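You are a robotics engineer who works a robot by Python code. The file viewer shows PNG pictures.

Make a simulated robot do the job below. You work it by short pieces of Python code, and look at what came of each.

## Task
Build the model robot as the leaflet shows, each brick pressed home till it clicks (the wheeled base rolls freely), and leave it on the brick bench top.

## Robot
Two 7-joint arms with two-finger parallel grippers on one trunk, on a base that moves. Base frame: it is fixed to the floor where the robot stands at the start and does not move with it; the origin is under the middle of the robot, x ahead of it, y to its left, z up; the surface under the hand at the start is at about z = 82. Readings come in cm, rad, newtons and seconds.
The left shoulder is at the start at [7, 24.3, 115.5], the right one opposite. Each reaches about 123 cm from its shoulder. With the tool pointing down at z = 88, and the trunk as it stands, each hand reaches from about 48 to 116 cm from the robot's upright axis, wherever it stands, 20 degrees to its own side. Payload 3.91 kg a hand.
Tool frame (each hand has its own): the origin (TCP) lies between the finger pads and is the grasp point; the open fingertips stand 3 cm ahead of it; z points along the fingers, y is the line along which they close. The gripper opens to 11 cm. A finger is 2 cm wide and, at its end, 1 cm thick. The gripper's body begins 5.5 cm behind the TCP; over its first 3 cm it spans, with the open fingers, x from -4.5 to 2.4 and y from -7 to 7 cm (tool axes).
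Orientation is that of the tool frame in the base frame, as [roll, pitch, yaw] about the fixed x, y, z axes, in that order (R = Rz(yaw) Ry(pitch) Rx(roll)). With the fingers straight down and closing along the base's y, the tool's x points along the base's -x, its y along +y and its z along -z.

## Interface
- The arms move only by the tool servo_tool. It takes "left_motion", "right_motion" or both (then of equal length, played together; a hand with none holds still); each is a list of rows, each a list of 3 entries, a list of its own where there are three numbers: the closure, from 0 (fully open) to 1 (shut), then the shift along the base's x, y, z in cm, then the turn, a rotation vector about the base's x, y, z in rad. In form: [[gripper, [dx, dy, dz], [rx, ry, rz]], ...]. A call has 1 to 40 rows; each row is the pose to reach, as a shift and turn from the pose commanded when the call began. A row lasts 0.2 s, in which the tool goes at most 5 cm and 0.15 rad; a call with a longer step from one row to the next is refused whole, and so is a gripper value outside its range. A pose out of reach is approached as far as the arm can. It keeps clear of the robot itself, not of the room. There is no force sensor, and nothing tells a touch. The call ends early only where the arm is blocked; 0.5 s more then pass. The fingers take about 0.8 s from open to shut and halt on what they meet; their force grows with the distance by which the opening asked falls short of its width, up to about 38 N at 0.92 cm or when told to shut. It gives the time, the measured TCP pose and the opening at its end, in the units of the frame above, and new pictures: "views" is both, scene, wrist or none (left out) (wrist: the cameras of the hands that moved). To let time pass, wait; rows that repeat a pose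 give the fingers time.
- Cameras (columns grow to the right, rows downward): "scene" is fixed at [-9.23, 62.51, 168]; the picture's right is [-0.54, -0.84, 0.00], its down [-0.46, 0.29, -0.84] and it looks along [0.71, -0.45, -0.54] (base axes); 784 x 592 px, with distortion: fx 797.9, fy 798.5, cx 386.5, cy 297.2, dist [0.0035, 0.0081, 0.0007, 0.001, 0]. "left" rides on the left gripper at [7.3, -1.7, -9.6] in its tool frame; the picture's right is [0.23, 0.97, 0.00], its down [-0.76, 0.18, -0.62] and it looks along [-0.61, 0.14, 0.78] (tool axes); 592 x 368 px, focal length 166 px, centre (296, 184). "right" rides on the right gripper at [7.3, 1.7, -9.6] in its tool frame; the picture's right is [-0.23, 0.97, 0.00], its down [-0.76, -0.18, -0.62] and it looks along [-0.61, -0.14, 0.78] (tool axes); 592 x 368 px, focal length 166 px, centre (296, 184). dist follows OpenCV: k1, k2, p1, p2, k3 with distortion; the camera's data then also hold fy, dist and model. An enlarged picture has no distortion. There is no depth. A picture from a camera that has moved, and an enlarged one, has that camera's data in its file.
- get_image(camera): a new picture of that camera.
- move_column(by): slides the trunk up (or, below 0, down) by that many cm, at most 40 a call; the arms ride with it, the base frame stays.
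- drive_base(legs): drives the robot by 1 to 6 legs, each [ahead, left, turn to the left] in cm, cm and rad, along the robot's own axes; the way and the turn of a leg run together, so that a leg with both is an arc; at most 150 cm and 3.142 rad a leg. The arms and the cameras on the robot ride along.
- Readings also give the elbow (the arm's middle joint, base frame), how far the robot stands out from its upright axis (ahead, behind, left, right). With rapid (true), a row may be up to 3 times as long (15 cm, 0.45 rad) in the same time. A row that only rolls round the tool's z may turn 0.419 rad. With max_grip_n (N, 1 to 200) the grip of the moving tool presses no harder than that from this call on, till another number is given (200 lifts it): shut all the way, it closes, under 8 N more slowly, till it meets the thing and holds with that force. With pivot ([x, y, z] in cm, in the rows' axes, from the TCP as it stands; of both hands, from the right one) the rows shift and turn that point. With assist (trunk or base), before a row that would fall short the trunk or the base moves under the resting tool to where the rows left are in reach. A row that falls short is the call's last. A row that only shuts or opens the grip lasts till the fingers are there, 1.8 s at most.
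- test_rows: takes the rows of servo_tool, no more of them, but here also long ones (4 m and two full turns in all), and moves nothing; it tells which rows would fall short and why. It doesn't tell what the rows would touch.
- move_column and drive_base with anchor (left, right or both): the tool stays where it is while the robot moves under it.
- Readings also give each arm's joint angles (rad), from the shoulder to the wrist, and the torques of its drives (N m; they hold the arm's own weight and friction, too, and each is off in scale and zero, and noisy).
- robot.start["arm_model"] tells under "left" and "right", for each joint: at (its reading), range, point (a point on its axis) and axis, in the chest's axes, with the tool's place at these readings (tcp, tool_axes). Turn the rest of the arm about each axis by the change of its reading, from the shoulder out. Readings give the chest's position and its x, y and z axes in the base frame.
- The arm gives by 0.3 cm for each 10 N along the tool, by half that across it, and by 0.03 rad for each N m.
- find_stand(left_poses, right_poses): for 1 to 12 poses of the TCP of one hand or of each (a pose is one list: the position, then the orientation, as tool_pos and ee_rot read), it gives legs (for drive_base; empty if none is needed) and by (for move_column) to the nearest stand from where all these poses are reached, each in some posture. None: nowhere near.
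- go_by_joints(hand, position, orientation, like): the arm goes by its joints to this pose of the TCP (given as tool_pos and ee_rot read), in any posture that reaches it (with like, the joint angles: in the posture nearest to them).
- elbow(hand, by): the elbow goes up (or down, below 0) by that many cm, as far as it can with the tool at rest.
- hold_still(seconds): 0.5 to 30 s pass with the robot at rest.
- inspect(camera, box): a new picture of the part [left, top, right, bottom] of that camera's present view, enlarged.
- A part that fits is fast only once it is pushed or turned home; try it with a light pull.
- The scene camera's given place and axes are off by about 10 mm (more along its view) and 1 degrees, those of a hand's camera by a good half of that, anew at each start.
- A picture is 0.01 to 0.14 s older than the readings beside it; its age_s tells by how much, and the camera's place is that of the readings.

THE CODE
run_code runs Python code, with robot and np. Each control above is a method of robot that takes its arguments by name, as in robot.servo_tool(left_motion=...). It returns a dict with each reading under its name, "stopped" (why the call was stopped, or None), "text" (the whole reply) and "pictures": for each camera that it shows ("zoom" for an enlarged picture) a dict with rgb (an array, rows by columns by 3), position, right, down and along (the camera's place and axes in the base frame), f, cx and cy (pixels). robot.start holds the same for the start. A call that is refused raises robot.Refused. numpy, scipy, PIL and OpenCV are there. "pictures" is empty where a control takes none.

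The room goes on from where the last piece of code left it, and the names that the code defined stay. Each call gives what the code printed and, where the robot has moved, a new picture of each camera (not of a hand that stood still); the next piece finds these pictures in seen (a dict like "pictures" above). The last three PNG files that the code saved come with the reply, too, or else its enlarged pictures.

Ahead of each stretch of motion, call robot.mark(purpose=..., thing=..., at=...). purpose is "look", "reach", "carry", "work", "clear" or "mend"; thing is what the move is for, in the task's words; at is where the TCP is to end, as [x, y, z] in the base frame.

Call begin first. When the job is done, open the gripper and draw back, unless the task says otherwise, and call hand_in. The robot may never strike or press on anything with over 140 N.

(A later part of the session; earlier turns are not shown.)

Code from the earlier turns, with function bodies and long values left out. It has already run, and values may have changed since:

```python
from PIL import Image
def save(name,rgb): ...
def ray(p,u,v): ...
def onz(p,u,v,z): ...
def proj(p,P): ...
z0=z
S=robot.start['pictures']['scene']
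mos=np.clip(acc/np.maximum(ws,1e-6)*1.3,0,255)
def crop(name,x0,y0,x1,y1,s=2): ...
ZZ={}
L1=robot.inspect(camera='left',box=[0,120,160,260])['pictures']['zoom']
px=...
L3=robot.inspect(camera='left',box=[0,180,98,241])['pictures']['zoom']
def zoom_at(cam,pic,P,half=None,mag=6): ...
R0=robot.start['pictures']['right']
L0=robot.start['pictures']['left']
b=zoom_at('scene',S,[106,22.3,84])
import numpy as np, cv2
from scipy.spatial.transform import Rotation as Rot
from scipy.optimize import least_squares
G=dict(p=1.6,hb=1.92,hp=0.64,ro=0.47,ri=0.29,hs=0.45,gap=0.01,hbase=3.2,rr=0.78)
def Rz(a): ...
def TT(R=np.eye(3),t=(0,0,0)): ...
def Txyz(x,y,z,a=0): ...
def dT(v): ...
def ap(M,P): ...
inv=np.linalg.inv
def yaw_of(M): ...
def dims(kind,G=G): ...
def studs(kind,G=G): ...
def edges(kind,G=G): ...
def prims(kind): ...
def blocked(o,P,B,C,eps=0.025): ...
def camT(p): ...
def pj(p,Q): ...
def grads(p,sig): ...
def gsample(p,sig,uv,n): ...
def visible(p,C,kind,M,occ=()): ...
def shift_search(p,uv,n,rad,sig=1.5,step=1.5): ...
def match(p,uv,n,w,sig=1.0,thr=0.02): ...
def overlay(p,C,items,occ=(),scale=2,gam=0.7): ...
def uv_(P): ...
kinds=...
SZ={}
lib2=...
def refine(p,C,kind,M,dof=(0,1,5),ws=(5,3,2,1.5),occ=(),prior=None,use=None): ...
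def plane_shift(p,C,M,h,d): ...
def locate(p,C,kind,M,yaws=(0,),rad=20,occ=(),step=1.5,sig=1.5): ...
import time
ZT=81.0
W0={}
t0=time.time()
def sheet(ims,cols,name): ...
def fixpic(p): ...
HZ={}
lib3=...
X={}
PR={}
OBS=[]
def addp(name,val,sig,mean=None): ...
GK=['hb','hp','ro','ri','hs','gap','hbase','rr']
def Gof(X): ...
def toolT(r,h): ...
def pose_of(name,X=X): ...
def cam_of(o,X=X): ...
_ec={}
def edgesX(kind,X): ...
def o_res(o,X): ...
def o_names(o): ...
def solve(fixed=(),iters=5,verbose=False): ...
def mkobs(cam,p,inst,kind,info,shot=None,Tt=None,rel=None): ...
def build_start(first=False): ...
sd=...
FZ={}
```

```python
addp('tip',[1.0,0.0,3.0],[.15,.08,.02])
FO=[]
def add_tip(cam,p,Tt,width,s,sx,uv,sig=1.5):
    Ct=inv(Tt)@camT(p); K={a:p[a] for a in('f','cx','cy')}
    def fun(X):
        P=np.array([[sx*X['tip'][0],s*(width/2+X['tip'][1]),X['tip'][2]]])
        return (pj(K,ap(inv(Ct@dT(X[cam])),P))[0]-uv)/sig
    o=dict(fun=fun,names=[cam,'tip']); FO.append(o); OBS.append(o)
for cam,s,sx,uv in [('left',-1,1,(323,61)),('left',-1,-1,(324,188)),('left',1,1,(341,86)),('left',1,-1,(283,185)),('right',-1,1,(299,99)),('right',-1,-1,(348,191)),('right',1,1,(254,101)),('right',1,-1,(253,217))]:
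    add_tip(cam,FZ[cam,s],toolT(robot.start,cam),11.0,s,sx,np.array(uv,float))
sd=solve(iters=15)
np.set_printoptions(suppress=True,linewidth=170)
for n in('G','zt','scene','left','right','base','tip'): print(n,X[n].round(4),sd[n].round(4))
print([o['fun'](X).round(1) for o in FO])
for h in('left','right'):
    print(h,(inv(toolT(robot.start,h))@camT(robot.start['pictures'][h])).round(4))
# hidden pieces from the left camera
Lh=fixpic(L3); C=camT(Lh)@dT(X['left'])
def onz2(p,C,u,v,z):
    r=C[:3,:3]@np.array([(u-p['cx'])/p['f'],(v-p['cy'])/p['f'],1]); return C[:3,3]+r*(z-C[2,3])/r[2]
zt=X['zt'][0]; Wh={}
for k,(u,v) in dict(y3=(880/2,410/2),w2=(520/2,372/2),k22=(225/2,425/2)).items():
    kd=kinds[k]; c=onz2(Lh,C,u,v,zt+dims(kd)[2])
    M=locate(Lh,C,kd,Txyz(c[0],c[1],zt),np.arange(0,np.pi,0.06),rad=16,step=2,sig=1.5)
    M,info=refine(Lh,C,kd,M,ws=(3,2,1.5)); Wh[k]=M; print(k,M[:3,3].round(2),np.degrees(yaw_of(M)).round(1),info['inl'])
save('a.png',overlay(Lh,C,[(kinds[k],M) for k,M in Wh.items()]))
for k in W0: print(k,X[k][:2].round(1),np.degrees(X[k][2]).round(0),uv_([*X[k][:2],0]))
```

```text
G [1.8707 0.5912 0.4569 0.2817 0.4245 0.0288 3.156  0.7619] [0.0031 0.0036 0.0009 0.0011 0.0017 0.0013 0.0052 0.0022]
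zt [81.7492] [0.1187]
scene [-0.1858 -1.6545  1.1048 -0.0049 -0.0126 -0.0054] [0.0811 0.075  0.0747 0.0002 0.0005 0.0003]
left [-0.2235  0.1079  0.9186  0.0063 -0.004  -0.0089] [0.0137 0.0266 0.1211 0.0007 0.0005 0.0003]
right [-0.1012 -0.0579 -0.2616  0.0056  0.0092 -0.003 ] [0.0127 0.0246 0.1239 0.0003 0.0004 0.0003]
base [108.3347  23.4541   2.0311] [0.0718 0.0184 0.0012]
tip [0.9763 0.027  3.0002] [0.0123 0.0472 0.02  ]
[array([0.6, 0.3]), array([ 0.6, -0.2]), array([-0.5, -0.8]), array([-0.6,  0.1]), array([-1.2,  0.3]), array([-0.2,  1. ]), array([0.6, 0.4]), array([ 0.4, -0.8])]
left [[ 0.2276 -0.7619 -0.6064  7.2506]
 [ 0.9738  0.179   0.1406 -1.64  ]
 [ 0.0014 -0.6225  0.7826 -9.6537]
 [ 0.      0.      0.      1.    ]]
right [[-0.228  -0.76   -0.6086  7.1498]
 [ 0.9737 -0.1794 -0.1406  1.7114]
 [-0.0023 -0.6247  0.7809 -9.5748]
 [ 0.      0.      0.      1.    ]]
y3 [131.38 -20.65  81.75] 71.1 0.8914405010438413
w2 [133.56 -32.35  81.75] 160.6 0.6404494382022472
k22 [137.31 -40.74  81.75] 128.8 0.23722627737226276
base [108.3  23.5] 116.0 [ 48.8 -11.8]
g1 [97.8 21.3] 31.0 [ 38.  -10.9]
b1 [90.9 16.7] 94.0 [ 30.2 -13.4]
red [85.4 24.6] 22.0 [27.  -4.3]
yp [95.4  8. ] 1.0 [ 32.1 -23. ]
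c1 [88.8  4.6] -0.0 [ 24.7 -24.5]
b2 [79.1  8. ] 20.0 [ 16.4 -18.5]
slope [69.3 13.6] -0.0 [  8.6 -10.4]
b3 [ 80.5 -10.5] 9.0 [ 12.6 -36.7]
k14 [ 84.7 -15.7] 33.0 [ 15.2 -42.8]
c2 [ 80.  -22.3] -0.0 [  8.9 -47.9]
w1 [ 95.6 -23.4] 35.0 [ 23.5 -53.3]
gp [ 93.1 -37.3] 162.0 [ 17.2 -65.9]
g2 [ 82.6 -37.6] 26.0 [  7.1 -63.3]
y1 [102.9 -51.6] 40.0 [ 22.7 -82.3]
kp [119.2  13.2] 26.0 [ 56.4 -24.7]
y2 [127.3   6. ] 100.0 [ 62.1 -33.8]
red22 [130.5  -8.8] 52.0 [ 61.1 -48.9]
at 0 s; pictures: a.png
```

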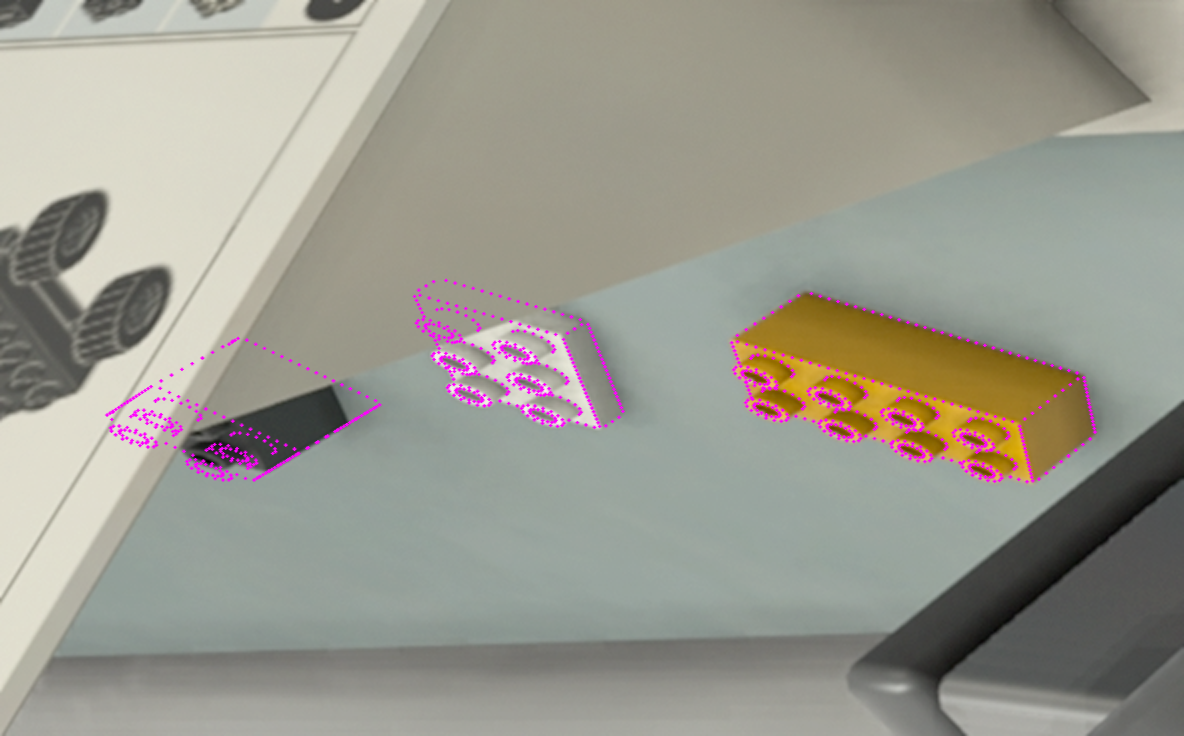

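```python
def calpic(p,cam):
    C=camT(p)@dT(X[cam]); q=dict(p); q.update(position=C[:3,3],right=C[:3,0],down=C[:3,1],along=C[:3,2]); return q
Sc=calpic(S,'scene'); z0c=calpic(z0,'scene'); Dc=calpic(ZZ['D'],'scene'); L3c=calpic(Lh,'left'); L1c=calpic(L1,'left')
zt=X['zt'][0]
T1,T2,T3=[onz(Sc,*px[k][:2],zt) for k in('T1','T2','T3')]
O_T=T2*[1,1,0]; ev=(T2-T3)/np.linalg.norm(T2-T3); eu=np.array([ev[1],-ev[0],0]); thT=np.arctan2(eu[1],eu[0]); print('table',T2,np.degrees(thT),uv_(T1),uv_(T3))
def W_(u,v,z): return O_T+u*eu+v*ev+[0,0,z]
BL=onz(z0c,300,583,zt); BR=onz(z0c,627,367,zt); e=(BR-BL)/np.linalg.norm(BR-BL); o=z0c['position']
d=ray(z0c,136,186); TL=o+d*((BL-o)@e)/(d@e); d=ray(z0c,498,27); TR=o+d*((BR-o)@e)/(d@e)
print('leaflet',uv_(BL),uv_(BR),uv_(TL),TL[2],uv_(TR),TR[2])
print('foot',uv_(onz(Dc,1272-784,408,zt)),uv_(onz(Dc,1424-784,320,zt+.3)),uv_(onz(L3c,575,50,zt+.3)))
print('back edge',[uv_(onz(Dc,u,v,zt)) for u,v in((0,322),(590,30))],[uv_(onz(L3c,u/2,v/2,zt)) for u,v in((52,658),(880,633))])
for k in W0: print(k,uv_([*X[k][:2],0]),np.degrees(X[k][2]-thT).round(0),end='; ')
for k,M in Wh.items(): print(k,uv_(M[:3,3]),np.degrees(yaw_of(M)-thT).round(0),end='; ')
print(); print('robot',uv_([0,0,0]))
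def down(yaw): return [np.pi,0,np.pi+yaw]
print(robot.find_stand(left_poses=[[108,23,z_]+down(thT+np.pi/2) for z_ in(88,108)]+[[127,6,85]+down(thT),[69,13.6,85]+down(thT)],
   right_poses=[[108,23,z_]+down(thT+np.pi/2) for z_ in(88,108)]+[[131,-20.6,85]+down(thT),[137,-41,85]+down(thT),[137,-41,116]+down(thT),[82,-37,85]+down(thT),[80,-10,85]+down(thT)])['text'])
wide=robot.inspect(camera='scene',box=[392,296,784,592])['pictures']['zoom']
```

```text
table [60.67879371 21.33320064 81.74915963] 16.732376263430666 [67.5  0.3] [  -0.  -104.6]
leaflet [ 28.1 -38.2] [ 28.3 -80.7] [ 43.2 -38.2] 108.08201667047996 [ 43.5 -80.6] 107.7469338579317
foot [ 47.1 -38. ] [ 46.9 -47.1] [ 46.  -46.1]
back edge [array([ 68.1, -29. ]), array([ 68.2, -66.3])] [array([  68.1, -104.5]), array([ 68. , -74.5])]
base [ 46.2 -11.7] 100.0; g1 [ 35.5 -10.7] 14.0; b1 [ 27.6 -13.1] 77.0; red [24.6 -4. ] 6.0; yp [ 29.5 -22.8] -16.0; c1 [ 22.1 -24.2] -17.0; b2 [ 13.8 -18.1] 4.0; slope [ 6.  -9.9] -17.0; b3 [  9.8 -36.2] -7.0; k14 [ 12.3 -42.4] 16.0; c2 [  6.  -47.4] -17.0; w1 [ 20.6 -52.9] 18.0; gp [ 14.2 -65.4] 146.0; g2 [  4.1 -62.7] 9.0; y1 [ 19.4 -82. ] 24.0; kp [ 53.7 -24.6] 9.0; y2 [ 59.4 -33.8] 84.0; red22 [ 58.2 -49. ] 35.0; y3 [ 55.6 -60.6] 54.0; w2 [ 54.3 -72.4] 144.0; k22 [ 55.5 -81.5] 112.0; 
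robot [-64.3  -3. ]
legs: [[60.0, -15.0, 0.0]]
by: 30.0
at 0 s; pictures: scene, 067_zoom.png
```

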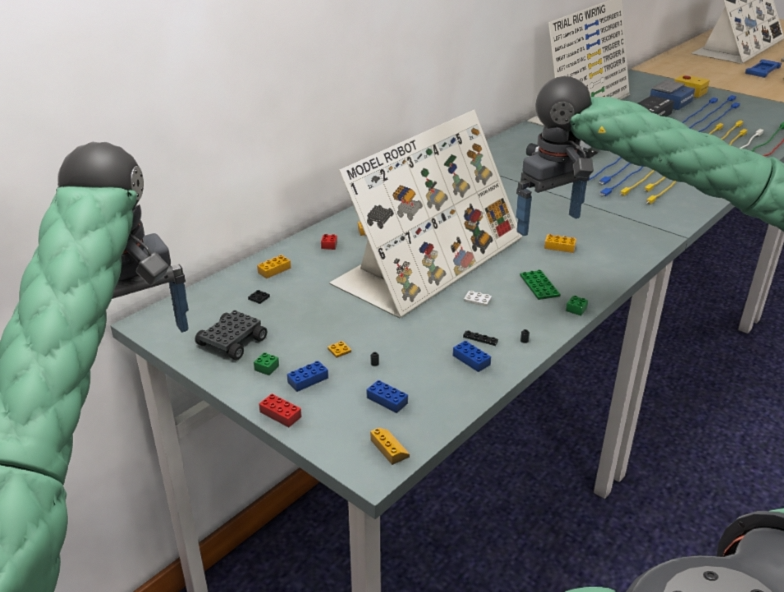

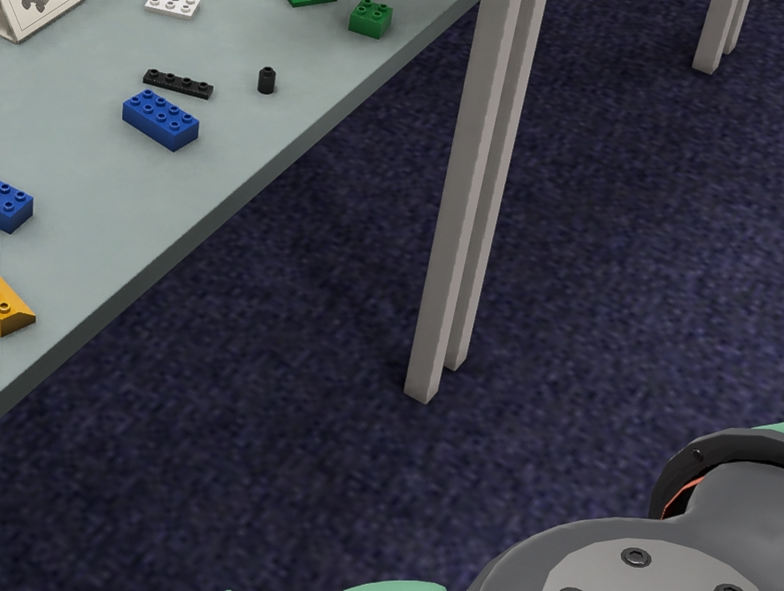

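```python
lib4=r'''
AM=robot.start['arm_model']
def fk(h,q,chest):
    m=AM[h]; M=chest.copy(); pts=[]; axs=[]
    for i in range(7):
        p=np.array(m['point'][i]); a=np.array(m['axis'][i]); a=a/np.linalg.norm(a)
        pts.append(ap(M,p[None])[0]); axs.append(M[:3,:3]@a)
        R=Rot.from_rotvec(a*(q[i]-m['at'][i])).as_matrix(); M=M@TT(R,p-R@p)
    Rt=np.array(m['tool_axes']).T; U,_,V=np.linalg.svd(Rt)
    return M@TT(U@V,m['tcp']),np.array(pts),np.array(axs)
def chestT(r):
    U,_,V=np.linalg.svd(np.array(r['chest axes']).T); return TT(U@V,r['chest position'])
def jac(Tt,pts,axs): return np.vstack([np.cross(axs,Tt[:3,3]-pts).T/50,axs.T])
def ik(h,Tg,chest,q0,n=60):
    q=np.array(q0,float); lo,hi=np.array(AM[h]['range']).T
    for i in range(n):
        Tt,pts,axs=fk(h,q,chest); e=np.r_[(Tg[:3,3]-Tt[:3,3])/50,Rot.from_matrix(Tg[:3,:3]@Tt[:3,:3].T).as_rotvec()]
        if np.abs(e).max()<1e-4: break
        J=jac(Tt,pts,axs); dq=J.T@np.linalg.solve(J@J.T+1e-4*np.eye(6),e); q=q+dq*min(1,0.3/np.abs(dq).max())
    return q,np.abs(e).max()<1e-3,np.minimum(q-lo,hi-q)
def Rdown(psi):
    # psi: base-frame heading of tool -x (the side away from the camera)
    return Rz(psi)@np.diag([-1.,1,-1])
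def segdist(P,a,b):
    t=np.clip((P-a)@(b-a)/((b-a)@(b-a)),0,1); return np.linalg.norm(P-(a+t[:,None]*(b-a)),axis=1)
def leaf_clear(pts):
    s=np.linspace(0,1,25)[:,None]; P=pts[5]+s*(pts[4]-pts[5])*1.3
    return min(segdist(P,W_(43.4,-38,108),W_(43.4,-81,108)).min(),segdist(P,W_(43.4,-38,108),W_(28,-38,82)).min())
'''
open('kin.py','w').write(lib4); exec(lib4)
ch0=chestT(robot.start)
for h in('left','right'): print(fk(h,robot.start[h+'_joint angles'],ch0)[0][:3,3].round(2),robot.start[h+'_tool_pos'])
def swivel(h,Tg,chest,q0):
    q,ok,m=ik(h,Tg,chest,q0,200); out=[]
    if not ok: return out
    for sg in(1,-1):
        qq=q.copy(); prev=None
        for i in range(25):
            Tt,pts,axs=fk(h,qq,chest); nv=np.linalg.svd(jac(Tt,pts,axs))[2][-1]
            if prev is None: nv=nv*np.sign(nv[2])*sg
            elif nv@prev<0: nv=-nv
            prev=nv; qq,ok,m=ik(h,Tg,chest,qq+0.12*nv)
            pts=fk(h,qq,chest)[1]
            out.append((pts[3][2],leaf_clear(pts),m[:6].min(),qq.copy()))
    return sorted(out,key=lambda x:x[0])
for (ru,rv,up) in[(-33,-35,25),(-33,-35,32),(-28,-40,32)]:
    chest=Txyz(*W_(ru,rv,up),thT)@ch0; print('stand',ru,rv,up)
    for nm,(u,v,zz) in dict(y3=(55.6,-60.6,85.5),k22=(55.5,-81.5,85.5),base=(46,-12,88)).items():
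        sw=[s for s in swivel('right',TT(Rdown(thT),W_(u,v,zz)),chest,AM['right']['at']) if s[2]>0.02]
        print(' ',nm,[(round(s[0]),round(float(s[1]),1),round(float(s[2]),2)) for s in sw[::max(1,len(sw)//7)]+sw[-1:]])
        if sw: print('    ',sw[-1][3].round(2))
```

```text
[ 76.56  45.98 113.59] [77.64, 45.93, 112.52]
[ 82.9  -28.63 106.54] [83.93, -28.7, 105.49]
stand -33 -35 25
  y3 [(98, 5.9, 0.03), (102, 5.0, 0.31), (107, 3.4, 0.45), (114, 1.2, 0.59), (123, 2.2, 0.79), (130, 4.6, 0.6), (136, 6.6, 0.28), (140, 7.6, 0.06)]
     [ 1.62  0.4  -2.5   1.23 -1.11  0.75 -2.53]
  k22 [(100, 5.3, 0.05), (104, 4.7, 0.34), (109, 4.4, 0.48), (115, 4.4, 0.62), (123, 4.9, 0.79), (129, 5.5, 0.72), (134, 6.2, 0.37), (139, 6.9, 0.06), (139, 6.9, 0.06)]
     [ 1.6   0.61 -2.51  1.13 -1.03  0.78 -2.86]
  base [(102, 13.8, 0.02), (104, 11.5, 0.25), (108, 9.9, 0.34), (112, 9.1, 0.38), (120, 9.2, 0.39), (125, 10.8, 0.37), (131, 13.4, 0.32), (136, 16.2, 0.24), (140, 18.7, 0.09), (141, 19.4, 0.03)]
     [ 1.64 -0.27 -2.53  1.11 -0.91  0.78 -2.08]
stand -33 -35 32
  y3 [(105, 4.3, 0.06), (108, 3.5, 0.27), (111, 2.5, 0.47), (115, 1.0, 0.61), (122, 1.3, 0.76), (126, 3.1, 0.87), (131, 4.8, 0.67), (135, 6.2, 0.42), (139, 7.3, 0.19), (141, 7.9, 0.05)]
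     [ 1.51  0.35 -2.52  1.11 -1.06  0.7  -2.59]
  k22 [(107, 3.7, 0.09), (111, 3.1, 0.37), (116, 3.2, 0.61), (121, 3.8, 0.74), (128, 4.8, 0.91), (133, 5.6, 0.62), (137, 6.5, 0.28), (140, 7.1, 0.05)]
     [ 1.48  0.55 -2.51  1.   -0.96  0.73 -2.93]
  base [(108, 15.1, 0.05), (111, 13.1, 0.27), (114, 11.7, 0.32), (120, 11.0, 0.35), (125, 11.5, 0.35), (130, 13.3, 0.31), (135, 15.6, 0.25), (139, 17.9, 0.17), (141, 19.3, 0.04)]
     [ 1.5  -0.28 -2.52  0.98 -0.99  0.79 -2.09]
stand -28 -40 32
  y3 [(102, 5.0, 0.07), (105, 4.1, 0.27), (109, 2.9, 0.46), (114, 1.4, 0.58), (121, 1.5, 0.74), (126, 3.7, 0.86), (131, 5.7, 0.65), (136, 7.3, 0.4), (141, 8.5, 0.17), (143, 9.0, 0.03)]
     [ 1.55  0.33 -2.53  1.28 -1.2   0.65 -2.37]
  k22 [(103, 4.7, 0.06), (107, 4.5, 0.33), (113, 4.8, 0.55), (119, 5.4, 0.69), (127, 6.3, 0.88), (133, 7.1, 0.68), (138, 7.8, 0.34), (143, 8.5, 0.03), (143, 8.5, 0.03)]
     [ 1.54  0.58 -2.53  1.22 -1.14  0.66 -2.7 ]
  base [(107, 13.2, 0.03), (110, 11.0, 0.23), (113, 9.6, 0.28), (119, 8.7, 0.31), (125, 9.7, 0.3), (130, 12.0, 0.26), (135, 14.7, 0.2), (139, 17.4, 0.12), (141, 18.9, 0.04)]
     [ 1.51 -0.34 -2.52  1.03 -1.03  0.77 -1.97]
at 0 s; pictures: none, as the robot has not moved
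```

```python
off=np.array([1.05,-0.05,-1.05])
ch0=TT(t=off)@chestT(robot.start)
Tt,pts,axs=fk('right',robot.start['right_joint angles'],ch0)
p=fixpic(robot.inspect(camera='scene',box=[500,50,784,265])['pictures']['zoom']); C=camT(p)@dT(X['scene'])
im=p['rgb'].copy()
for s in np.arange(0,31,5):
    P=pts[5]+s*(pts[4]-pts[5])/np.linalg.norm(pts[4]-pts[5]); Q=ap(inv(C),P[None]); u=pj(p,Q)[0]
    cv2.circle(im,tuple(int(x) for x in u),int(p['f']*4.5/Q[0,2]),(255,0,0),1)
save('a.png',im)
bb=calpic(b,'scene'); Mb=pose_of('base')
for u,v in[(867,842),(1151,620)]:
    d=inv(Mb)[:3,:3]@ray(bb,u/2,v/2); o=ap(inv(Mb),bb['position'][None])[0]; print('hub',(o+d*(4.7-o[1])/d[1]).round(2))
tests=dict(right=dict(y3=(55.6,-60.6,85.5,-36),w2=(54.3,-72.4,85,-36),k22=(55.5,-81.5,85.5,-30),base=(46,-12,88,-80),top=(46,-12,106,10),g2=(4,-62.7,85.5,9),b3=(10,-36,85.5,-97),y1=(19.4,-82,85.5,-66)),
 left=dict(base=(46,-12,88,-80),y2=(59.4,-33.8,85.5,-6),kp=(53.7,-24.6,85,9),slope=(6,-10,85.5,73),c1=(22,-24,86,10)))
for (ru,rv,up,hd) in[(-31,-42,30,15),(-31,-42,30,25),(-25,-45,30,20)]:
    chest=Txyz(*W_(ru,rv,up),thT+np.radians(hd))@ch0; print('stand',ru,rv,up,hd)
    for h in tests:
      for nm,(u,v,zz,ps) in tests[h].items():
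        sw=[s for s in swivel(h,TT(Rdown(thT+np.radians(ps)),W_(u,v,zz)),chest,AM[h]['at']) if s[2]>0.05]
        print(' ',h[0],nm,[(round(s[0]),round(float(s[1]),1),round(float(s[2]),2)) for s in sw[len(sw)//2::max(1,len(sw)//8)]+sw[-1:]],sw[-1][3][6].round(2) if sw else None)
```

```text
hub [3.42 4.7  1.57]
hub [-3.18  4.7   1.57]
stand -31 -42 30 15
  r y3 [(121, 2.2, 0.75), (126, 4.3, 0.86), (131, 6.1, 0.73), (136, 7.7, 0.47), (140, 8.8, 0.22), (143, 9.4, 0.06)] -1.6
  r w2 [(121, 0.7, 0.76), (127, 2.7, 0.89), (131, 4.1, 0.83), (135, 5.4, 0.55), (139, 6.6, 0.29), (142, 7.3, 0.12)] -1.73
  r k22 [(122, 6.6, 0.77), (127, 7.1, 0.9), (131, 7.6, 0.92), (135, 7.9, 0.64), (138, 8.3, 0.37), (142, 8.7, 0.11), (142, 8.7, 0.11)] -2.04
  r base [(122, 7.0, 0.6), (128, 10.0, 0.58), (134, 13.3, 0.47), (139, 16.4, 0.26), (143, 19.0, 0.06), (143, 19.0, 0.06)] -0.44
  r top [(138, 23.0, 0.66), (145, 26.0, 0.57), (151, 28.4, 0.36), (156, 30.0, 0.17), (159, 30.6, 0.06)] -2.05
  r g2 [(122, 39.6, 0.12), (125, 38.0, 0.12), (127, 36.4, 0.12), (129, 34.5, 0.12), (131, 32.1, 0.12), (133, 30.3, 0.06)] -1.24
  r b3 [(114, 19.8, 0.35), (118, 17.4, 0.35), (122, 16.5, 0.35), (126, 17.5, 0.35), (131, 19.2, 0.26), (135, 20.9, 0.14), (137, 21.7, 0.09)] 0.98
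  r y1 [(137, 24.3, 0.39), (138, 24.3, 0.39), (139, 24.3, 0.39), (139, 24.3, 0.39), (140, 24.3, 0.23), (141, 24.3, 0.06)] -0.77
  l base [(110, 26.1, 0.45), (119, 26.1, 0.65), (127, 26.1, 0.78), (135, 26.1, 0.46), (143, 26.1, 0.16), (144, 26.1, 0.09)] -0.66
  l y2 [(119, 12.4, 0.36), (123, 12.8, 0.36), (126, 13.0, 0.34), (130, 13.0, 0.3), (133, 12.9, 0.2), (135, 12.8, 0.06)] 0.44
  l kp [(113, 17.3, 0.57), (122, 17.4, 0.6), (129, 17.4, 0.56), (135, 17.3, 0.3), (139, 17.1, 0.09)] 0.81
  l slope [(106, 41.3, 0.31), (113, 41.3, 0.31), (120, 41.3, 0.31), (125, 41.3, 0.31), (132, 41.3, 0.31), (137, 41.3, 0.11)] 2.78
  l c1 [(102, 21.9, 0.33), (112, 21.9, 0.53), (121, 21.9, 0.58), (130, 21.9, 0.48), (139, 21.9, 0.2), (144, 21.9, 0.07)] 1.76
stand -31 -42 30 25
  r y3 [(121, 2.3, 0.75), (127, 4.7, 0.88), (131, 6.2, 0.92), (134, 7.5, 0.65), (138, 8.6, 0.38), (142, 9.6, 0.12), (142, 9.6, 0.12)] -1.53
  r w2 [(125, 2.2, 0.85), (131, 4.1, 0.97), (134, 5.2, 0.81), (138, 6.4, 0.45), (142, 7.6, 0.09), (142, 7.6, 0.09)] -1.69
  r k22 [(128, 7.2, 0.9), (132, 7.7, 1.02), (135, 8.0, 0.88), (138, 8.4, 0.52), (142, 8.8, 0.15), (143, 9.0, 0.06)] -2.01
  r base [(122, 6.5, 0.72), (129, 10.0, 0.72), (135, 13.5, 0.49), (140, 16.7, 0.26), (145, 19.5, 0.06), (145, 19.5, 0.06)] -0.31
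  r top [(135, 21.7, 0.63), (140, 23.9, 0.73), (144, 25.9, 0.58), (149, 27.6, 0.43), (153, 29.0, 0.29), (157, 30.0, 0.15), (159, 30.4, 0.09)] -1.89
  r g2 [(127, 37.4, 0.09), (129, 35.6, 0.09), (130, 33.5, 0.09), (132, 31.5, 0.09), (134, 28.8, 0.05), (134, 28.8, 0.05)] -1.18
  r b3 [(114, 17.3, 0.28), (119, 14.6, 0.28), (125, 15.1, 0.28), (131, 17.5, 0.25), (136, 19.8, 0.06), (136, 19.8, 0.06)] 1.09
  r y1 [(146, 24.3, 0.36), (147, 24.3, 0.36), (149, 24.2, 0.36), (151, 23.6, 0.17), (152, 23.0, 0.06)] 0.13
  l base [(112, 26.1, 0.48), (121, 26.1, 0.66), (129, 26.1, 0.63), (137, 26.1, 0.36), (143, 26.1, 0.09), (143, 26.1, 0.09)] -0.78
  l y2 [(122, 10.5, 0.06), (123, 10.6, 0.05), (124, 10.7, 0.05), (124, 10.7, 0.05)] 0.33
  l kp [(119, 17.2, 0.36), (123, 17.2, 0.35), (128, 17.2, 0.31), (132, 17.1, 0.26), (135, 16.9, 0.13), (136, 16.8, 0.06)] 0.67
  l slope [(104, 41.3, 0.38), (113, 41.3, 0.38), (120, 41.3, 0.38), (127, 41.3, 0.38), (135, 41.3, 0.21), (139, 41.3, 0.08)] 2.75
  l c1 [(103, 21.9, 0.33), (113, 21.9, 0.55), (123, 21.9, 0.67), (133, 21.9, 0.39), (142, 21.9, 0.14), (144, 21.9, 0.08)] 1.64
stand -25 -45 30 20
  r y3 [(120, 2.5, 0.72), (126, 5.5, 0.86), (130, 7.3, 0.81), (135, 8.8, 0.55), (139, 9.9, 0.28), (143, 10.4, 0.11)] -1.35
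  r w2 [(122, 2.4, 0.77), (128, 4.3, 0.85), (133, 5.6, 0.81), (137, 7.1, 0.45), (143, 8.4, 0.09), (143, 8.4, 0.09)] -1.5
  r k22 [(125, 8.1, 0.83), (130, 8.6, 0.91), (134, 9.0, 0.89), (137, 9.3, 0.53), (142, 9.8, 0.16), (143, 9.9, 0.07)] -1.82
  r base [(121, 5.8, 0.68), (128, 9.7, 0.66), (134, 13.4, 0.48), (140, 16.8, 0.26), (145, 19.5, 0.07), (145, 19.5, 0.07)] -0.22
  r top [(137, 23.0, 0.68), (142, 25.2, 0.64), (147, 27.1, 0.5), (152, 28.7, 0.36), (156, 29.8, 0.24), (159, 30.5, 0.12), (161, 30.8, 0.07)] -1.86
  r g2 [(121, 35.3, 0.05), (122, 34.6, 0.05), (123, 33.1, 0.05), (123, 32.3, 0.05), (123, 32.3, 0.05)] -1.41
  r b3 [(113, 11.4, 0.29), (117, 9.7, 0.29), (122, 10.7, 0.29), (126, 13.2, 0.29), (130, 15.5, 0.19), (135, 17.7, 0.09), (135, 17.7, 0.09)] 1.19
  r y1 [(141, 24.3, 0.27), (141, 24.3, 0.27), (141, 24.3, 0.27), (141, 24.3, 0.27), (141, 24.3, 0.22), (141, 24.3, 0.13)] -0.59
  l base [(109, 26.1, 0.43), (119, 26.1, 0.64), (127, 26.1, 0.76), (136, 26.1, 0.45), (143, 26.1, 0.15), (145, 26.1, 0.09)] -0.6
  l y2 [(117, 13.2, 0.41), (122, 13.7, 0.41), (127, 13.9, 0.38), (132, 14.0, 0.32), (136, 13.9, 0.19), (138, 13.8, 0.06)] 0.54
  l kp [(112, 17.4, 0.55), (121, 17.4, 0.62), (129, 17.4, 0.57), (136, 17.4, 0.29), (140, 17.2, 0.09)] 0.89
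  l slope [(108, 41.3, 0.27), (114, 41.3, 0.27), (120, 41.3, 0.27), (126, 41.3, 0.27), (131, 41.3, 0.27), (136, 41.3, 0.1)] 2.73
  l c1 [(102, 21.9, 0.32), (111, 21.9, 0.5), (120, 21.9, 0.5), (129, 21.9, 0.46), (138, 21.9, 0.19), (143, 21.9, 0.07)] 1.8
at 0 s; pictures: a.png
```

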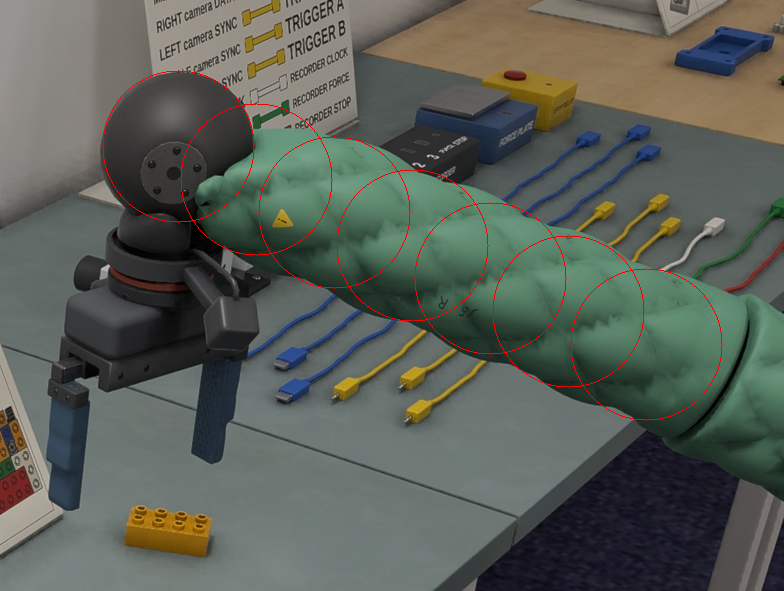

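```python
tg=W_(-32,-42,0); th=thT+np.radians(15)
A=np.array([[np.sin(th),-(1-np.cos(th))],[1-np.cos(th),np.sin(th)]])/th
leg=np.linalg.solve(A,tg[:2]); print(tg,th,leg)
for s in(.25,.5,.75,1):
    t=th*s; p_=np.array([[np.sin(t),-(1-np.cos(t))],[1-np.cos(t),np.sin(t)]])/th@leg
    print(s,uv_([*p_,0]),uv_(Rz(t)@[84,-28.7,0]+[*p_,0]),uv_(Rz(t)@[77.6,46,0]+[*p_,0]))
robot.mark(purpose='reach',thing='bricks on the bench',at=[float(x) for x in Rz(th)@[84,-28.7,135.5]+tg])
r=robot.move_column(by=30); print(r['text'])
r=robot.drive_base(legs=[[float(leg[0]),float(leg[1]),float(th)]]); print(r['text'])
```

```text
[ 42.12554686 -28.1013726    0.        ] 0.5538344452785606 [ 33.26147441 -39.04466234]
0.25 [-58.3 -14.3] [ 20.3 -55.5] [25.4 19.3]
0.5 [-50.8 -24.7] [ 32.7 -54.7] [27.4 20.1]
0.75 [-42. -34.] [ 44.9 -52.2] [29.3 21.2]
1 [-32. -42.] [ 56.6 -48. ] [31.1 22.5]
clock: 4.4
left_tool_pos: [77.77, 46.02, 142.51]
left_ee_rot: [-3.14, -0.003, -3.141]
left_grip_width: 11.0
left_joint angles: [1.361, 1.028, -0.951, 1.695, 1.506, -2.012, 0.616]
left_joint torques: [31.66, 9.26, 16.79, 0.95, 0.25, 0.04, -0.05]
left_elbow: [37.03, 68.96, 141.27]
right_tool_pos: [84.0, -28.49, 135.49]
right_ee_rot: [-3.137, -0.003, 3.141]
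right_grip_width: 10.98
right_joint angles: [1.377, 0.785, -1.1, 1.644, -1.696, 1.906, -2.339]
right_joint torques: [42.79, 5.72, 16.47, 3.72, -0.07, -0.08, 0.68]
right_elbow: [47.22, -60.05, 138.87]
trunk travel left (down, up): [-90.0, 4.0]
robot x, y, heading: [-0.02, -0.18, 0.002]
stands out: [90.6, 27.0, 78.7, 69.7]
chest position: [1.52, 0.23, 145.19]
chest axes: [[0.9999, 0.0, -0.0102], [0.0, 1.0, -0.0011], [0.0102, 0.0011, 0.9999]]
clock: 8.7
left_tool_pos: [84.29, 51.49, 142.75]
left_ee_rot: [3.141, -0.003, -2.591]
left_grip_width: 11.0
left_joint angles: [1.361, 1.031, -0.949, 1.698, 1.508, -2.014, 0.618]
left_joint torques: [31.7, 11.61, 16.93, 1.61, 0.2, -0.08, -0.1]
left_elbow: [37.55, 50.1, 141.2]
right_tool_pos: [128.59, -8.82, 135.31]
right_ee_rot: [-3.139, -0.003, -2.588]
right_grip_width: 10.98
right_joint angles: [1.377, 0.787, -1.098, 1.648, -1.696, 1.908, -2.337]
right_joint torques: [42.52, 5.57, 16.54, 3.72, -0.12, -0.18, 0.77]
right_elbow: [113.67, -54.98, 139.02]
trunk travel left (down, up): [-89.8, 4.2]
robot x, y, heading: [42.05, -27.9, 0.548]
stands out: [90.6, 27.0, 78.6, 70.0]
chest position: [43.45, -27.4, 145.17]
chest axes: [[0.8521, 0.5232, -0.0114], [-0.5232, 0.8522, 0.0001], [0.0098, 0.0059, 0.9999]]
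at 9 s; pictures: scene, right, left
```

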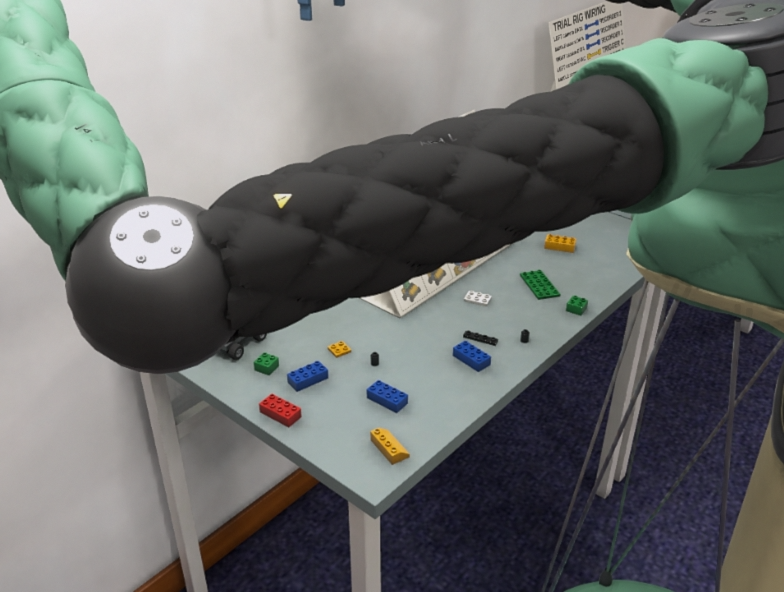

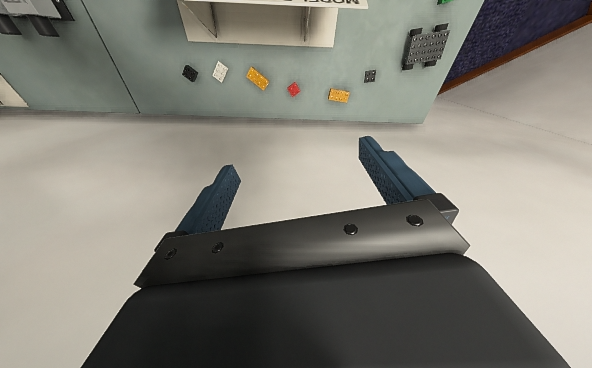

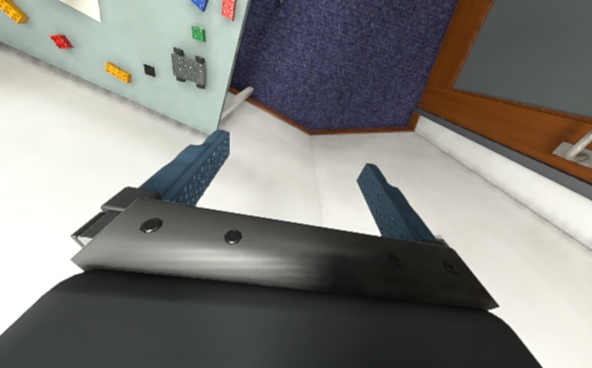

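```python
LOG=[robot.start]
def mount(r,pic,h): 
    M=inv(toolT(r,h))@camT(pic); return np.r_[M[:3,3],Rot.from_matrix(M[:3,:3]).as_rotvec()]
for h in('left','right'):
    print(h,mount(robot.start,robot.start['pictures'][h],h).round(4)); print(h,mount(r,seen[h],h).round(4))
g=robot.get_image(camera='right'); print(g.keys()); print(g['text']); print(camT(g['pictures']['right'])[:3,3],camT(seen['right'])[:3,3])
for k,M in Wh.items(): addp(k,[M[0,3],M[1,3],yaw_of(M)],[30,30,1])
RZ={}
for k in ['k22','w2','y3','red22','y2','kp','base']:
    RZ[k]=fixpic(zoom_at('right',seen['right'],pose_of(k)[:3,3]+[0,0,1],mag=6))
ims=[]
for k,p in RZ.items():
    C=camT(p)@dT(X['right'])
    M=locate(p,C,kinds[k],pose_of(k),yaws=np.arange(-.8,.8,.05) if k=='k22' else (0,),rad=24,step=1.5,sig=1.2)
    M,info=refine(p,C,kinds[k],M,ws=(3,2,1.5)); print(k,M[:3,3].round(2),(M[:3,3]-pose_of(k)[:3,3]).round(2),np.degrees(yaw_of(M)-X[k][2]).round(1),round(info['inl'],2))
    ims.append(overlay(p,C,[(kinds[k],M)],scale=1))
    if k=='k22': addp(k,[M[0,3],M[1,3],yaw_of(M)],[30,30,1])
sheet(ims[::2],2,'a.png')
```

```text
left [ 7.2506 -1.64   -9.6537 -0.5657 -0.4506  1.2867]
left [ 7.3381 -1.6556 -9.569  -0.5673 -0.4503  1.2863]
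right [ 7.1498  1.7114 -9.5748 -0.4815 -0.6032  1.7246]
right [ 7.28    1.5765 -9.6223 -0.478  -0.6052  1.7255]
dict_keys(['stopped', 'text', 'taken', 'pictures'])
taken
[121.58 -11.27 144.95] [121.58 -11.27 144.95]
k22 [136.86 -41.11  81.75] [-0.45 -0.37  0.  ] 30.1 0.98
w2 [133.49 -32.39  81.75] [-0.06 -0.04  0.  ] 0.5 0.85
y3 [131.32 -20.7   81.75] [-0.06 -0.05  0.  ] 0.1 0.92
red22 [130.47  -8.98  81.75] [-0.02 -0.16 -0.  ] -0.2 0.87
y2 [127.24   5.85  81.75] [-0.03 -0.18  0.  ] 0.1 0.91
kp [119.18  12.99  81.75] [-0.03 -0.2   0.  ] 0.1 0.95
base [108.31  23.19  81.75] [-0.02 -0.26  0.  ] 0.1 0.95
at 9 s; pictures: a.png
```

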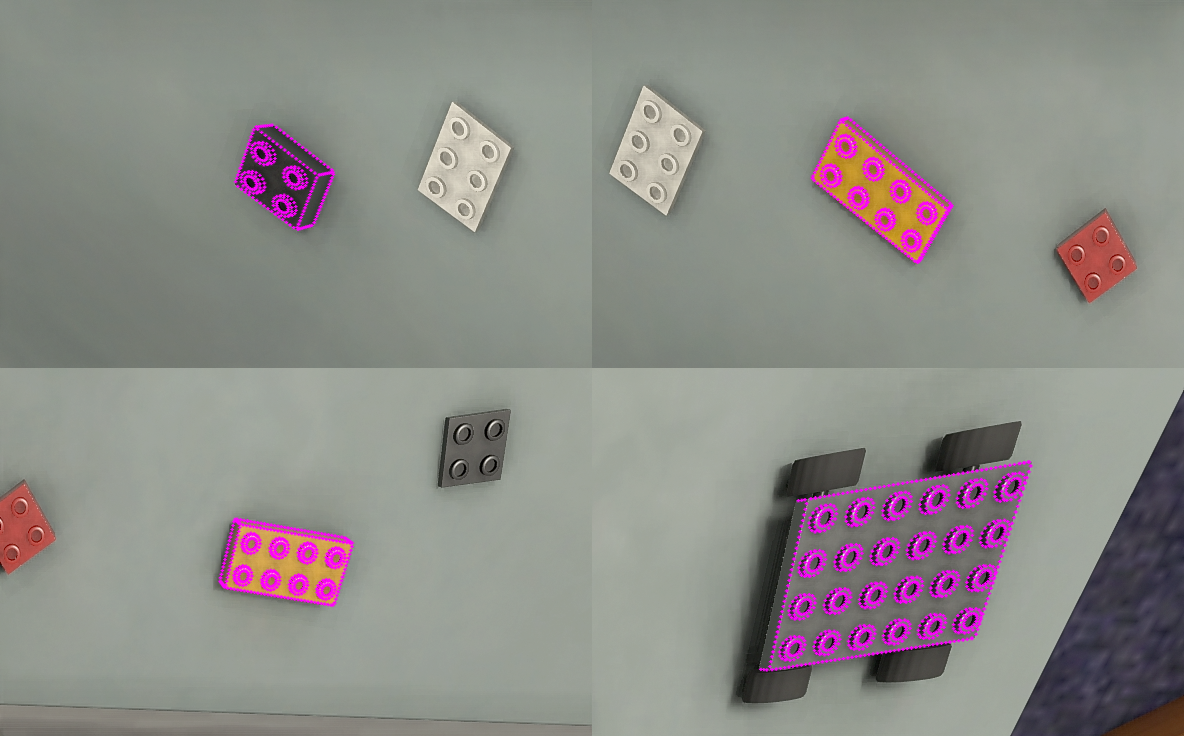

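```python
Lw=fixpic(robot.inspect(camera='left',box=[200,50,340,137])['pictures']['zoom'])
Tt0=toolT(robot.start,'right')
pz=p_gr=None
# gripper outline from the earlier enlarged scene picture (z0) and start picture
im=cv2.resize(z0['rgb'][0:400,560:784],None,fx=2.5,fy=2.5,interpolation=cv2.INTER_CUBIC); im=(255*(im/255.)**.6).astype(np.uint8)
for zz in(-9,-10,-11):
    for xx in(-4,-5,-6,-7,-8):
        u=(proj(z0c,ap(Tt0,np.array([[xx,0,zz]]))[0])-[560,0])*2.5; cv2.circle(im,(int(u[0]),int(u[1])),2,(255,0,0),-1)
sheet([im,cv2.resize(Lw['rgb'],None,fx=1.6,fy=1.6)],2,'a.png')
# model layout
H=dict(y2=(-3.2,0,3.2,90),b2=(0,0,3.2,90),slope=(3.2,0,3.2,90),g1=(-1.6,0,5.12,0),k14=(.8,0,5.12,90),g2=(-1.6,0,7.04,0),b3=(-1.6,0,8.96,90),gp=(-.8,0,10.88,90),
 y1=(0,-3.2,11.52,0),y3=(0,3.2,11.52,0),k22=(-1.6,0,11.52,0),w2=(2.4,-3.2,13.44,0),w1=(2.4,3.2,13.44,0),kp=(-1.6,0,13.44,0),red=(3.2,0,14.08,90),b1=(-1.6,0,14.08,90),yp=(-1.6,0,16,0),c1=(-.8,-2.4,16,0),c2=(-.8,2.4,16,0))
REL={k:Txyz(v[0],v[1],v[2],np.radians(v[3])) for k,v in H.items()}; REL['base']=np.eye(4)
cimg=np.array(Image.open('c.png')) if False else None
k_=1.6; cc=mos[int(590*k_):int(1030*k_),int(880*k_):int(1470*k_)]; cc=np.clip(cv2.resize(255*(cc/255)**.7,None,fx=2.6/1.6,fy=2.6/1.6,interpolation=cv2.INTER_CUBIC),0,255).astype(np.uint8)
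P3=np.array([[4.8,-3.2,3.2],[-4.8,-3.2,3.2],[4.8,3.2,3.2],[4.8,-3.2,16.0],[4.8,3.2,16.0]]); P2=np.array([[399,948],[121,770],[661,866],[401,378],[664,294]])
Aff=np.linalg.lstsq(np.c_[P3,np.ones(5)],P2,rcond=None)[0]; vd=np.cross(Aff[:3,0],Aff[:3,1]); vd*=np.sign(vd[2])/np.linalg.norm(vd)
for k in REL:
    P,T,K=edges(kinds[k]); Wp=ap(REL[k],P[K<5]); vis=np.ones(len(Wp),bool)
    for k2 in REL: Mi=inv(REL[k2]); vis&=~blocked(ap(Mi,vd[None]*3000)[0],ap(Mi,Wp),*prims(kinds[k2]))
    for q in np.c_[Wp[vis],np.ones(vis.sum())]@Aff: cv2.circle(cc,(int(q[0]),int(q[1])),1,(255,0,255),-1)
save('b.png',cc[50:1110,30:760])
```

```text
at 9 s; pictures: a.png, b.png
```

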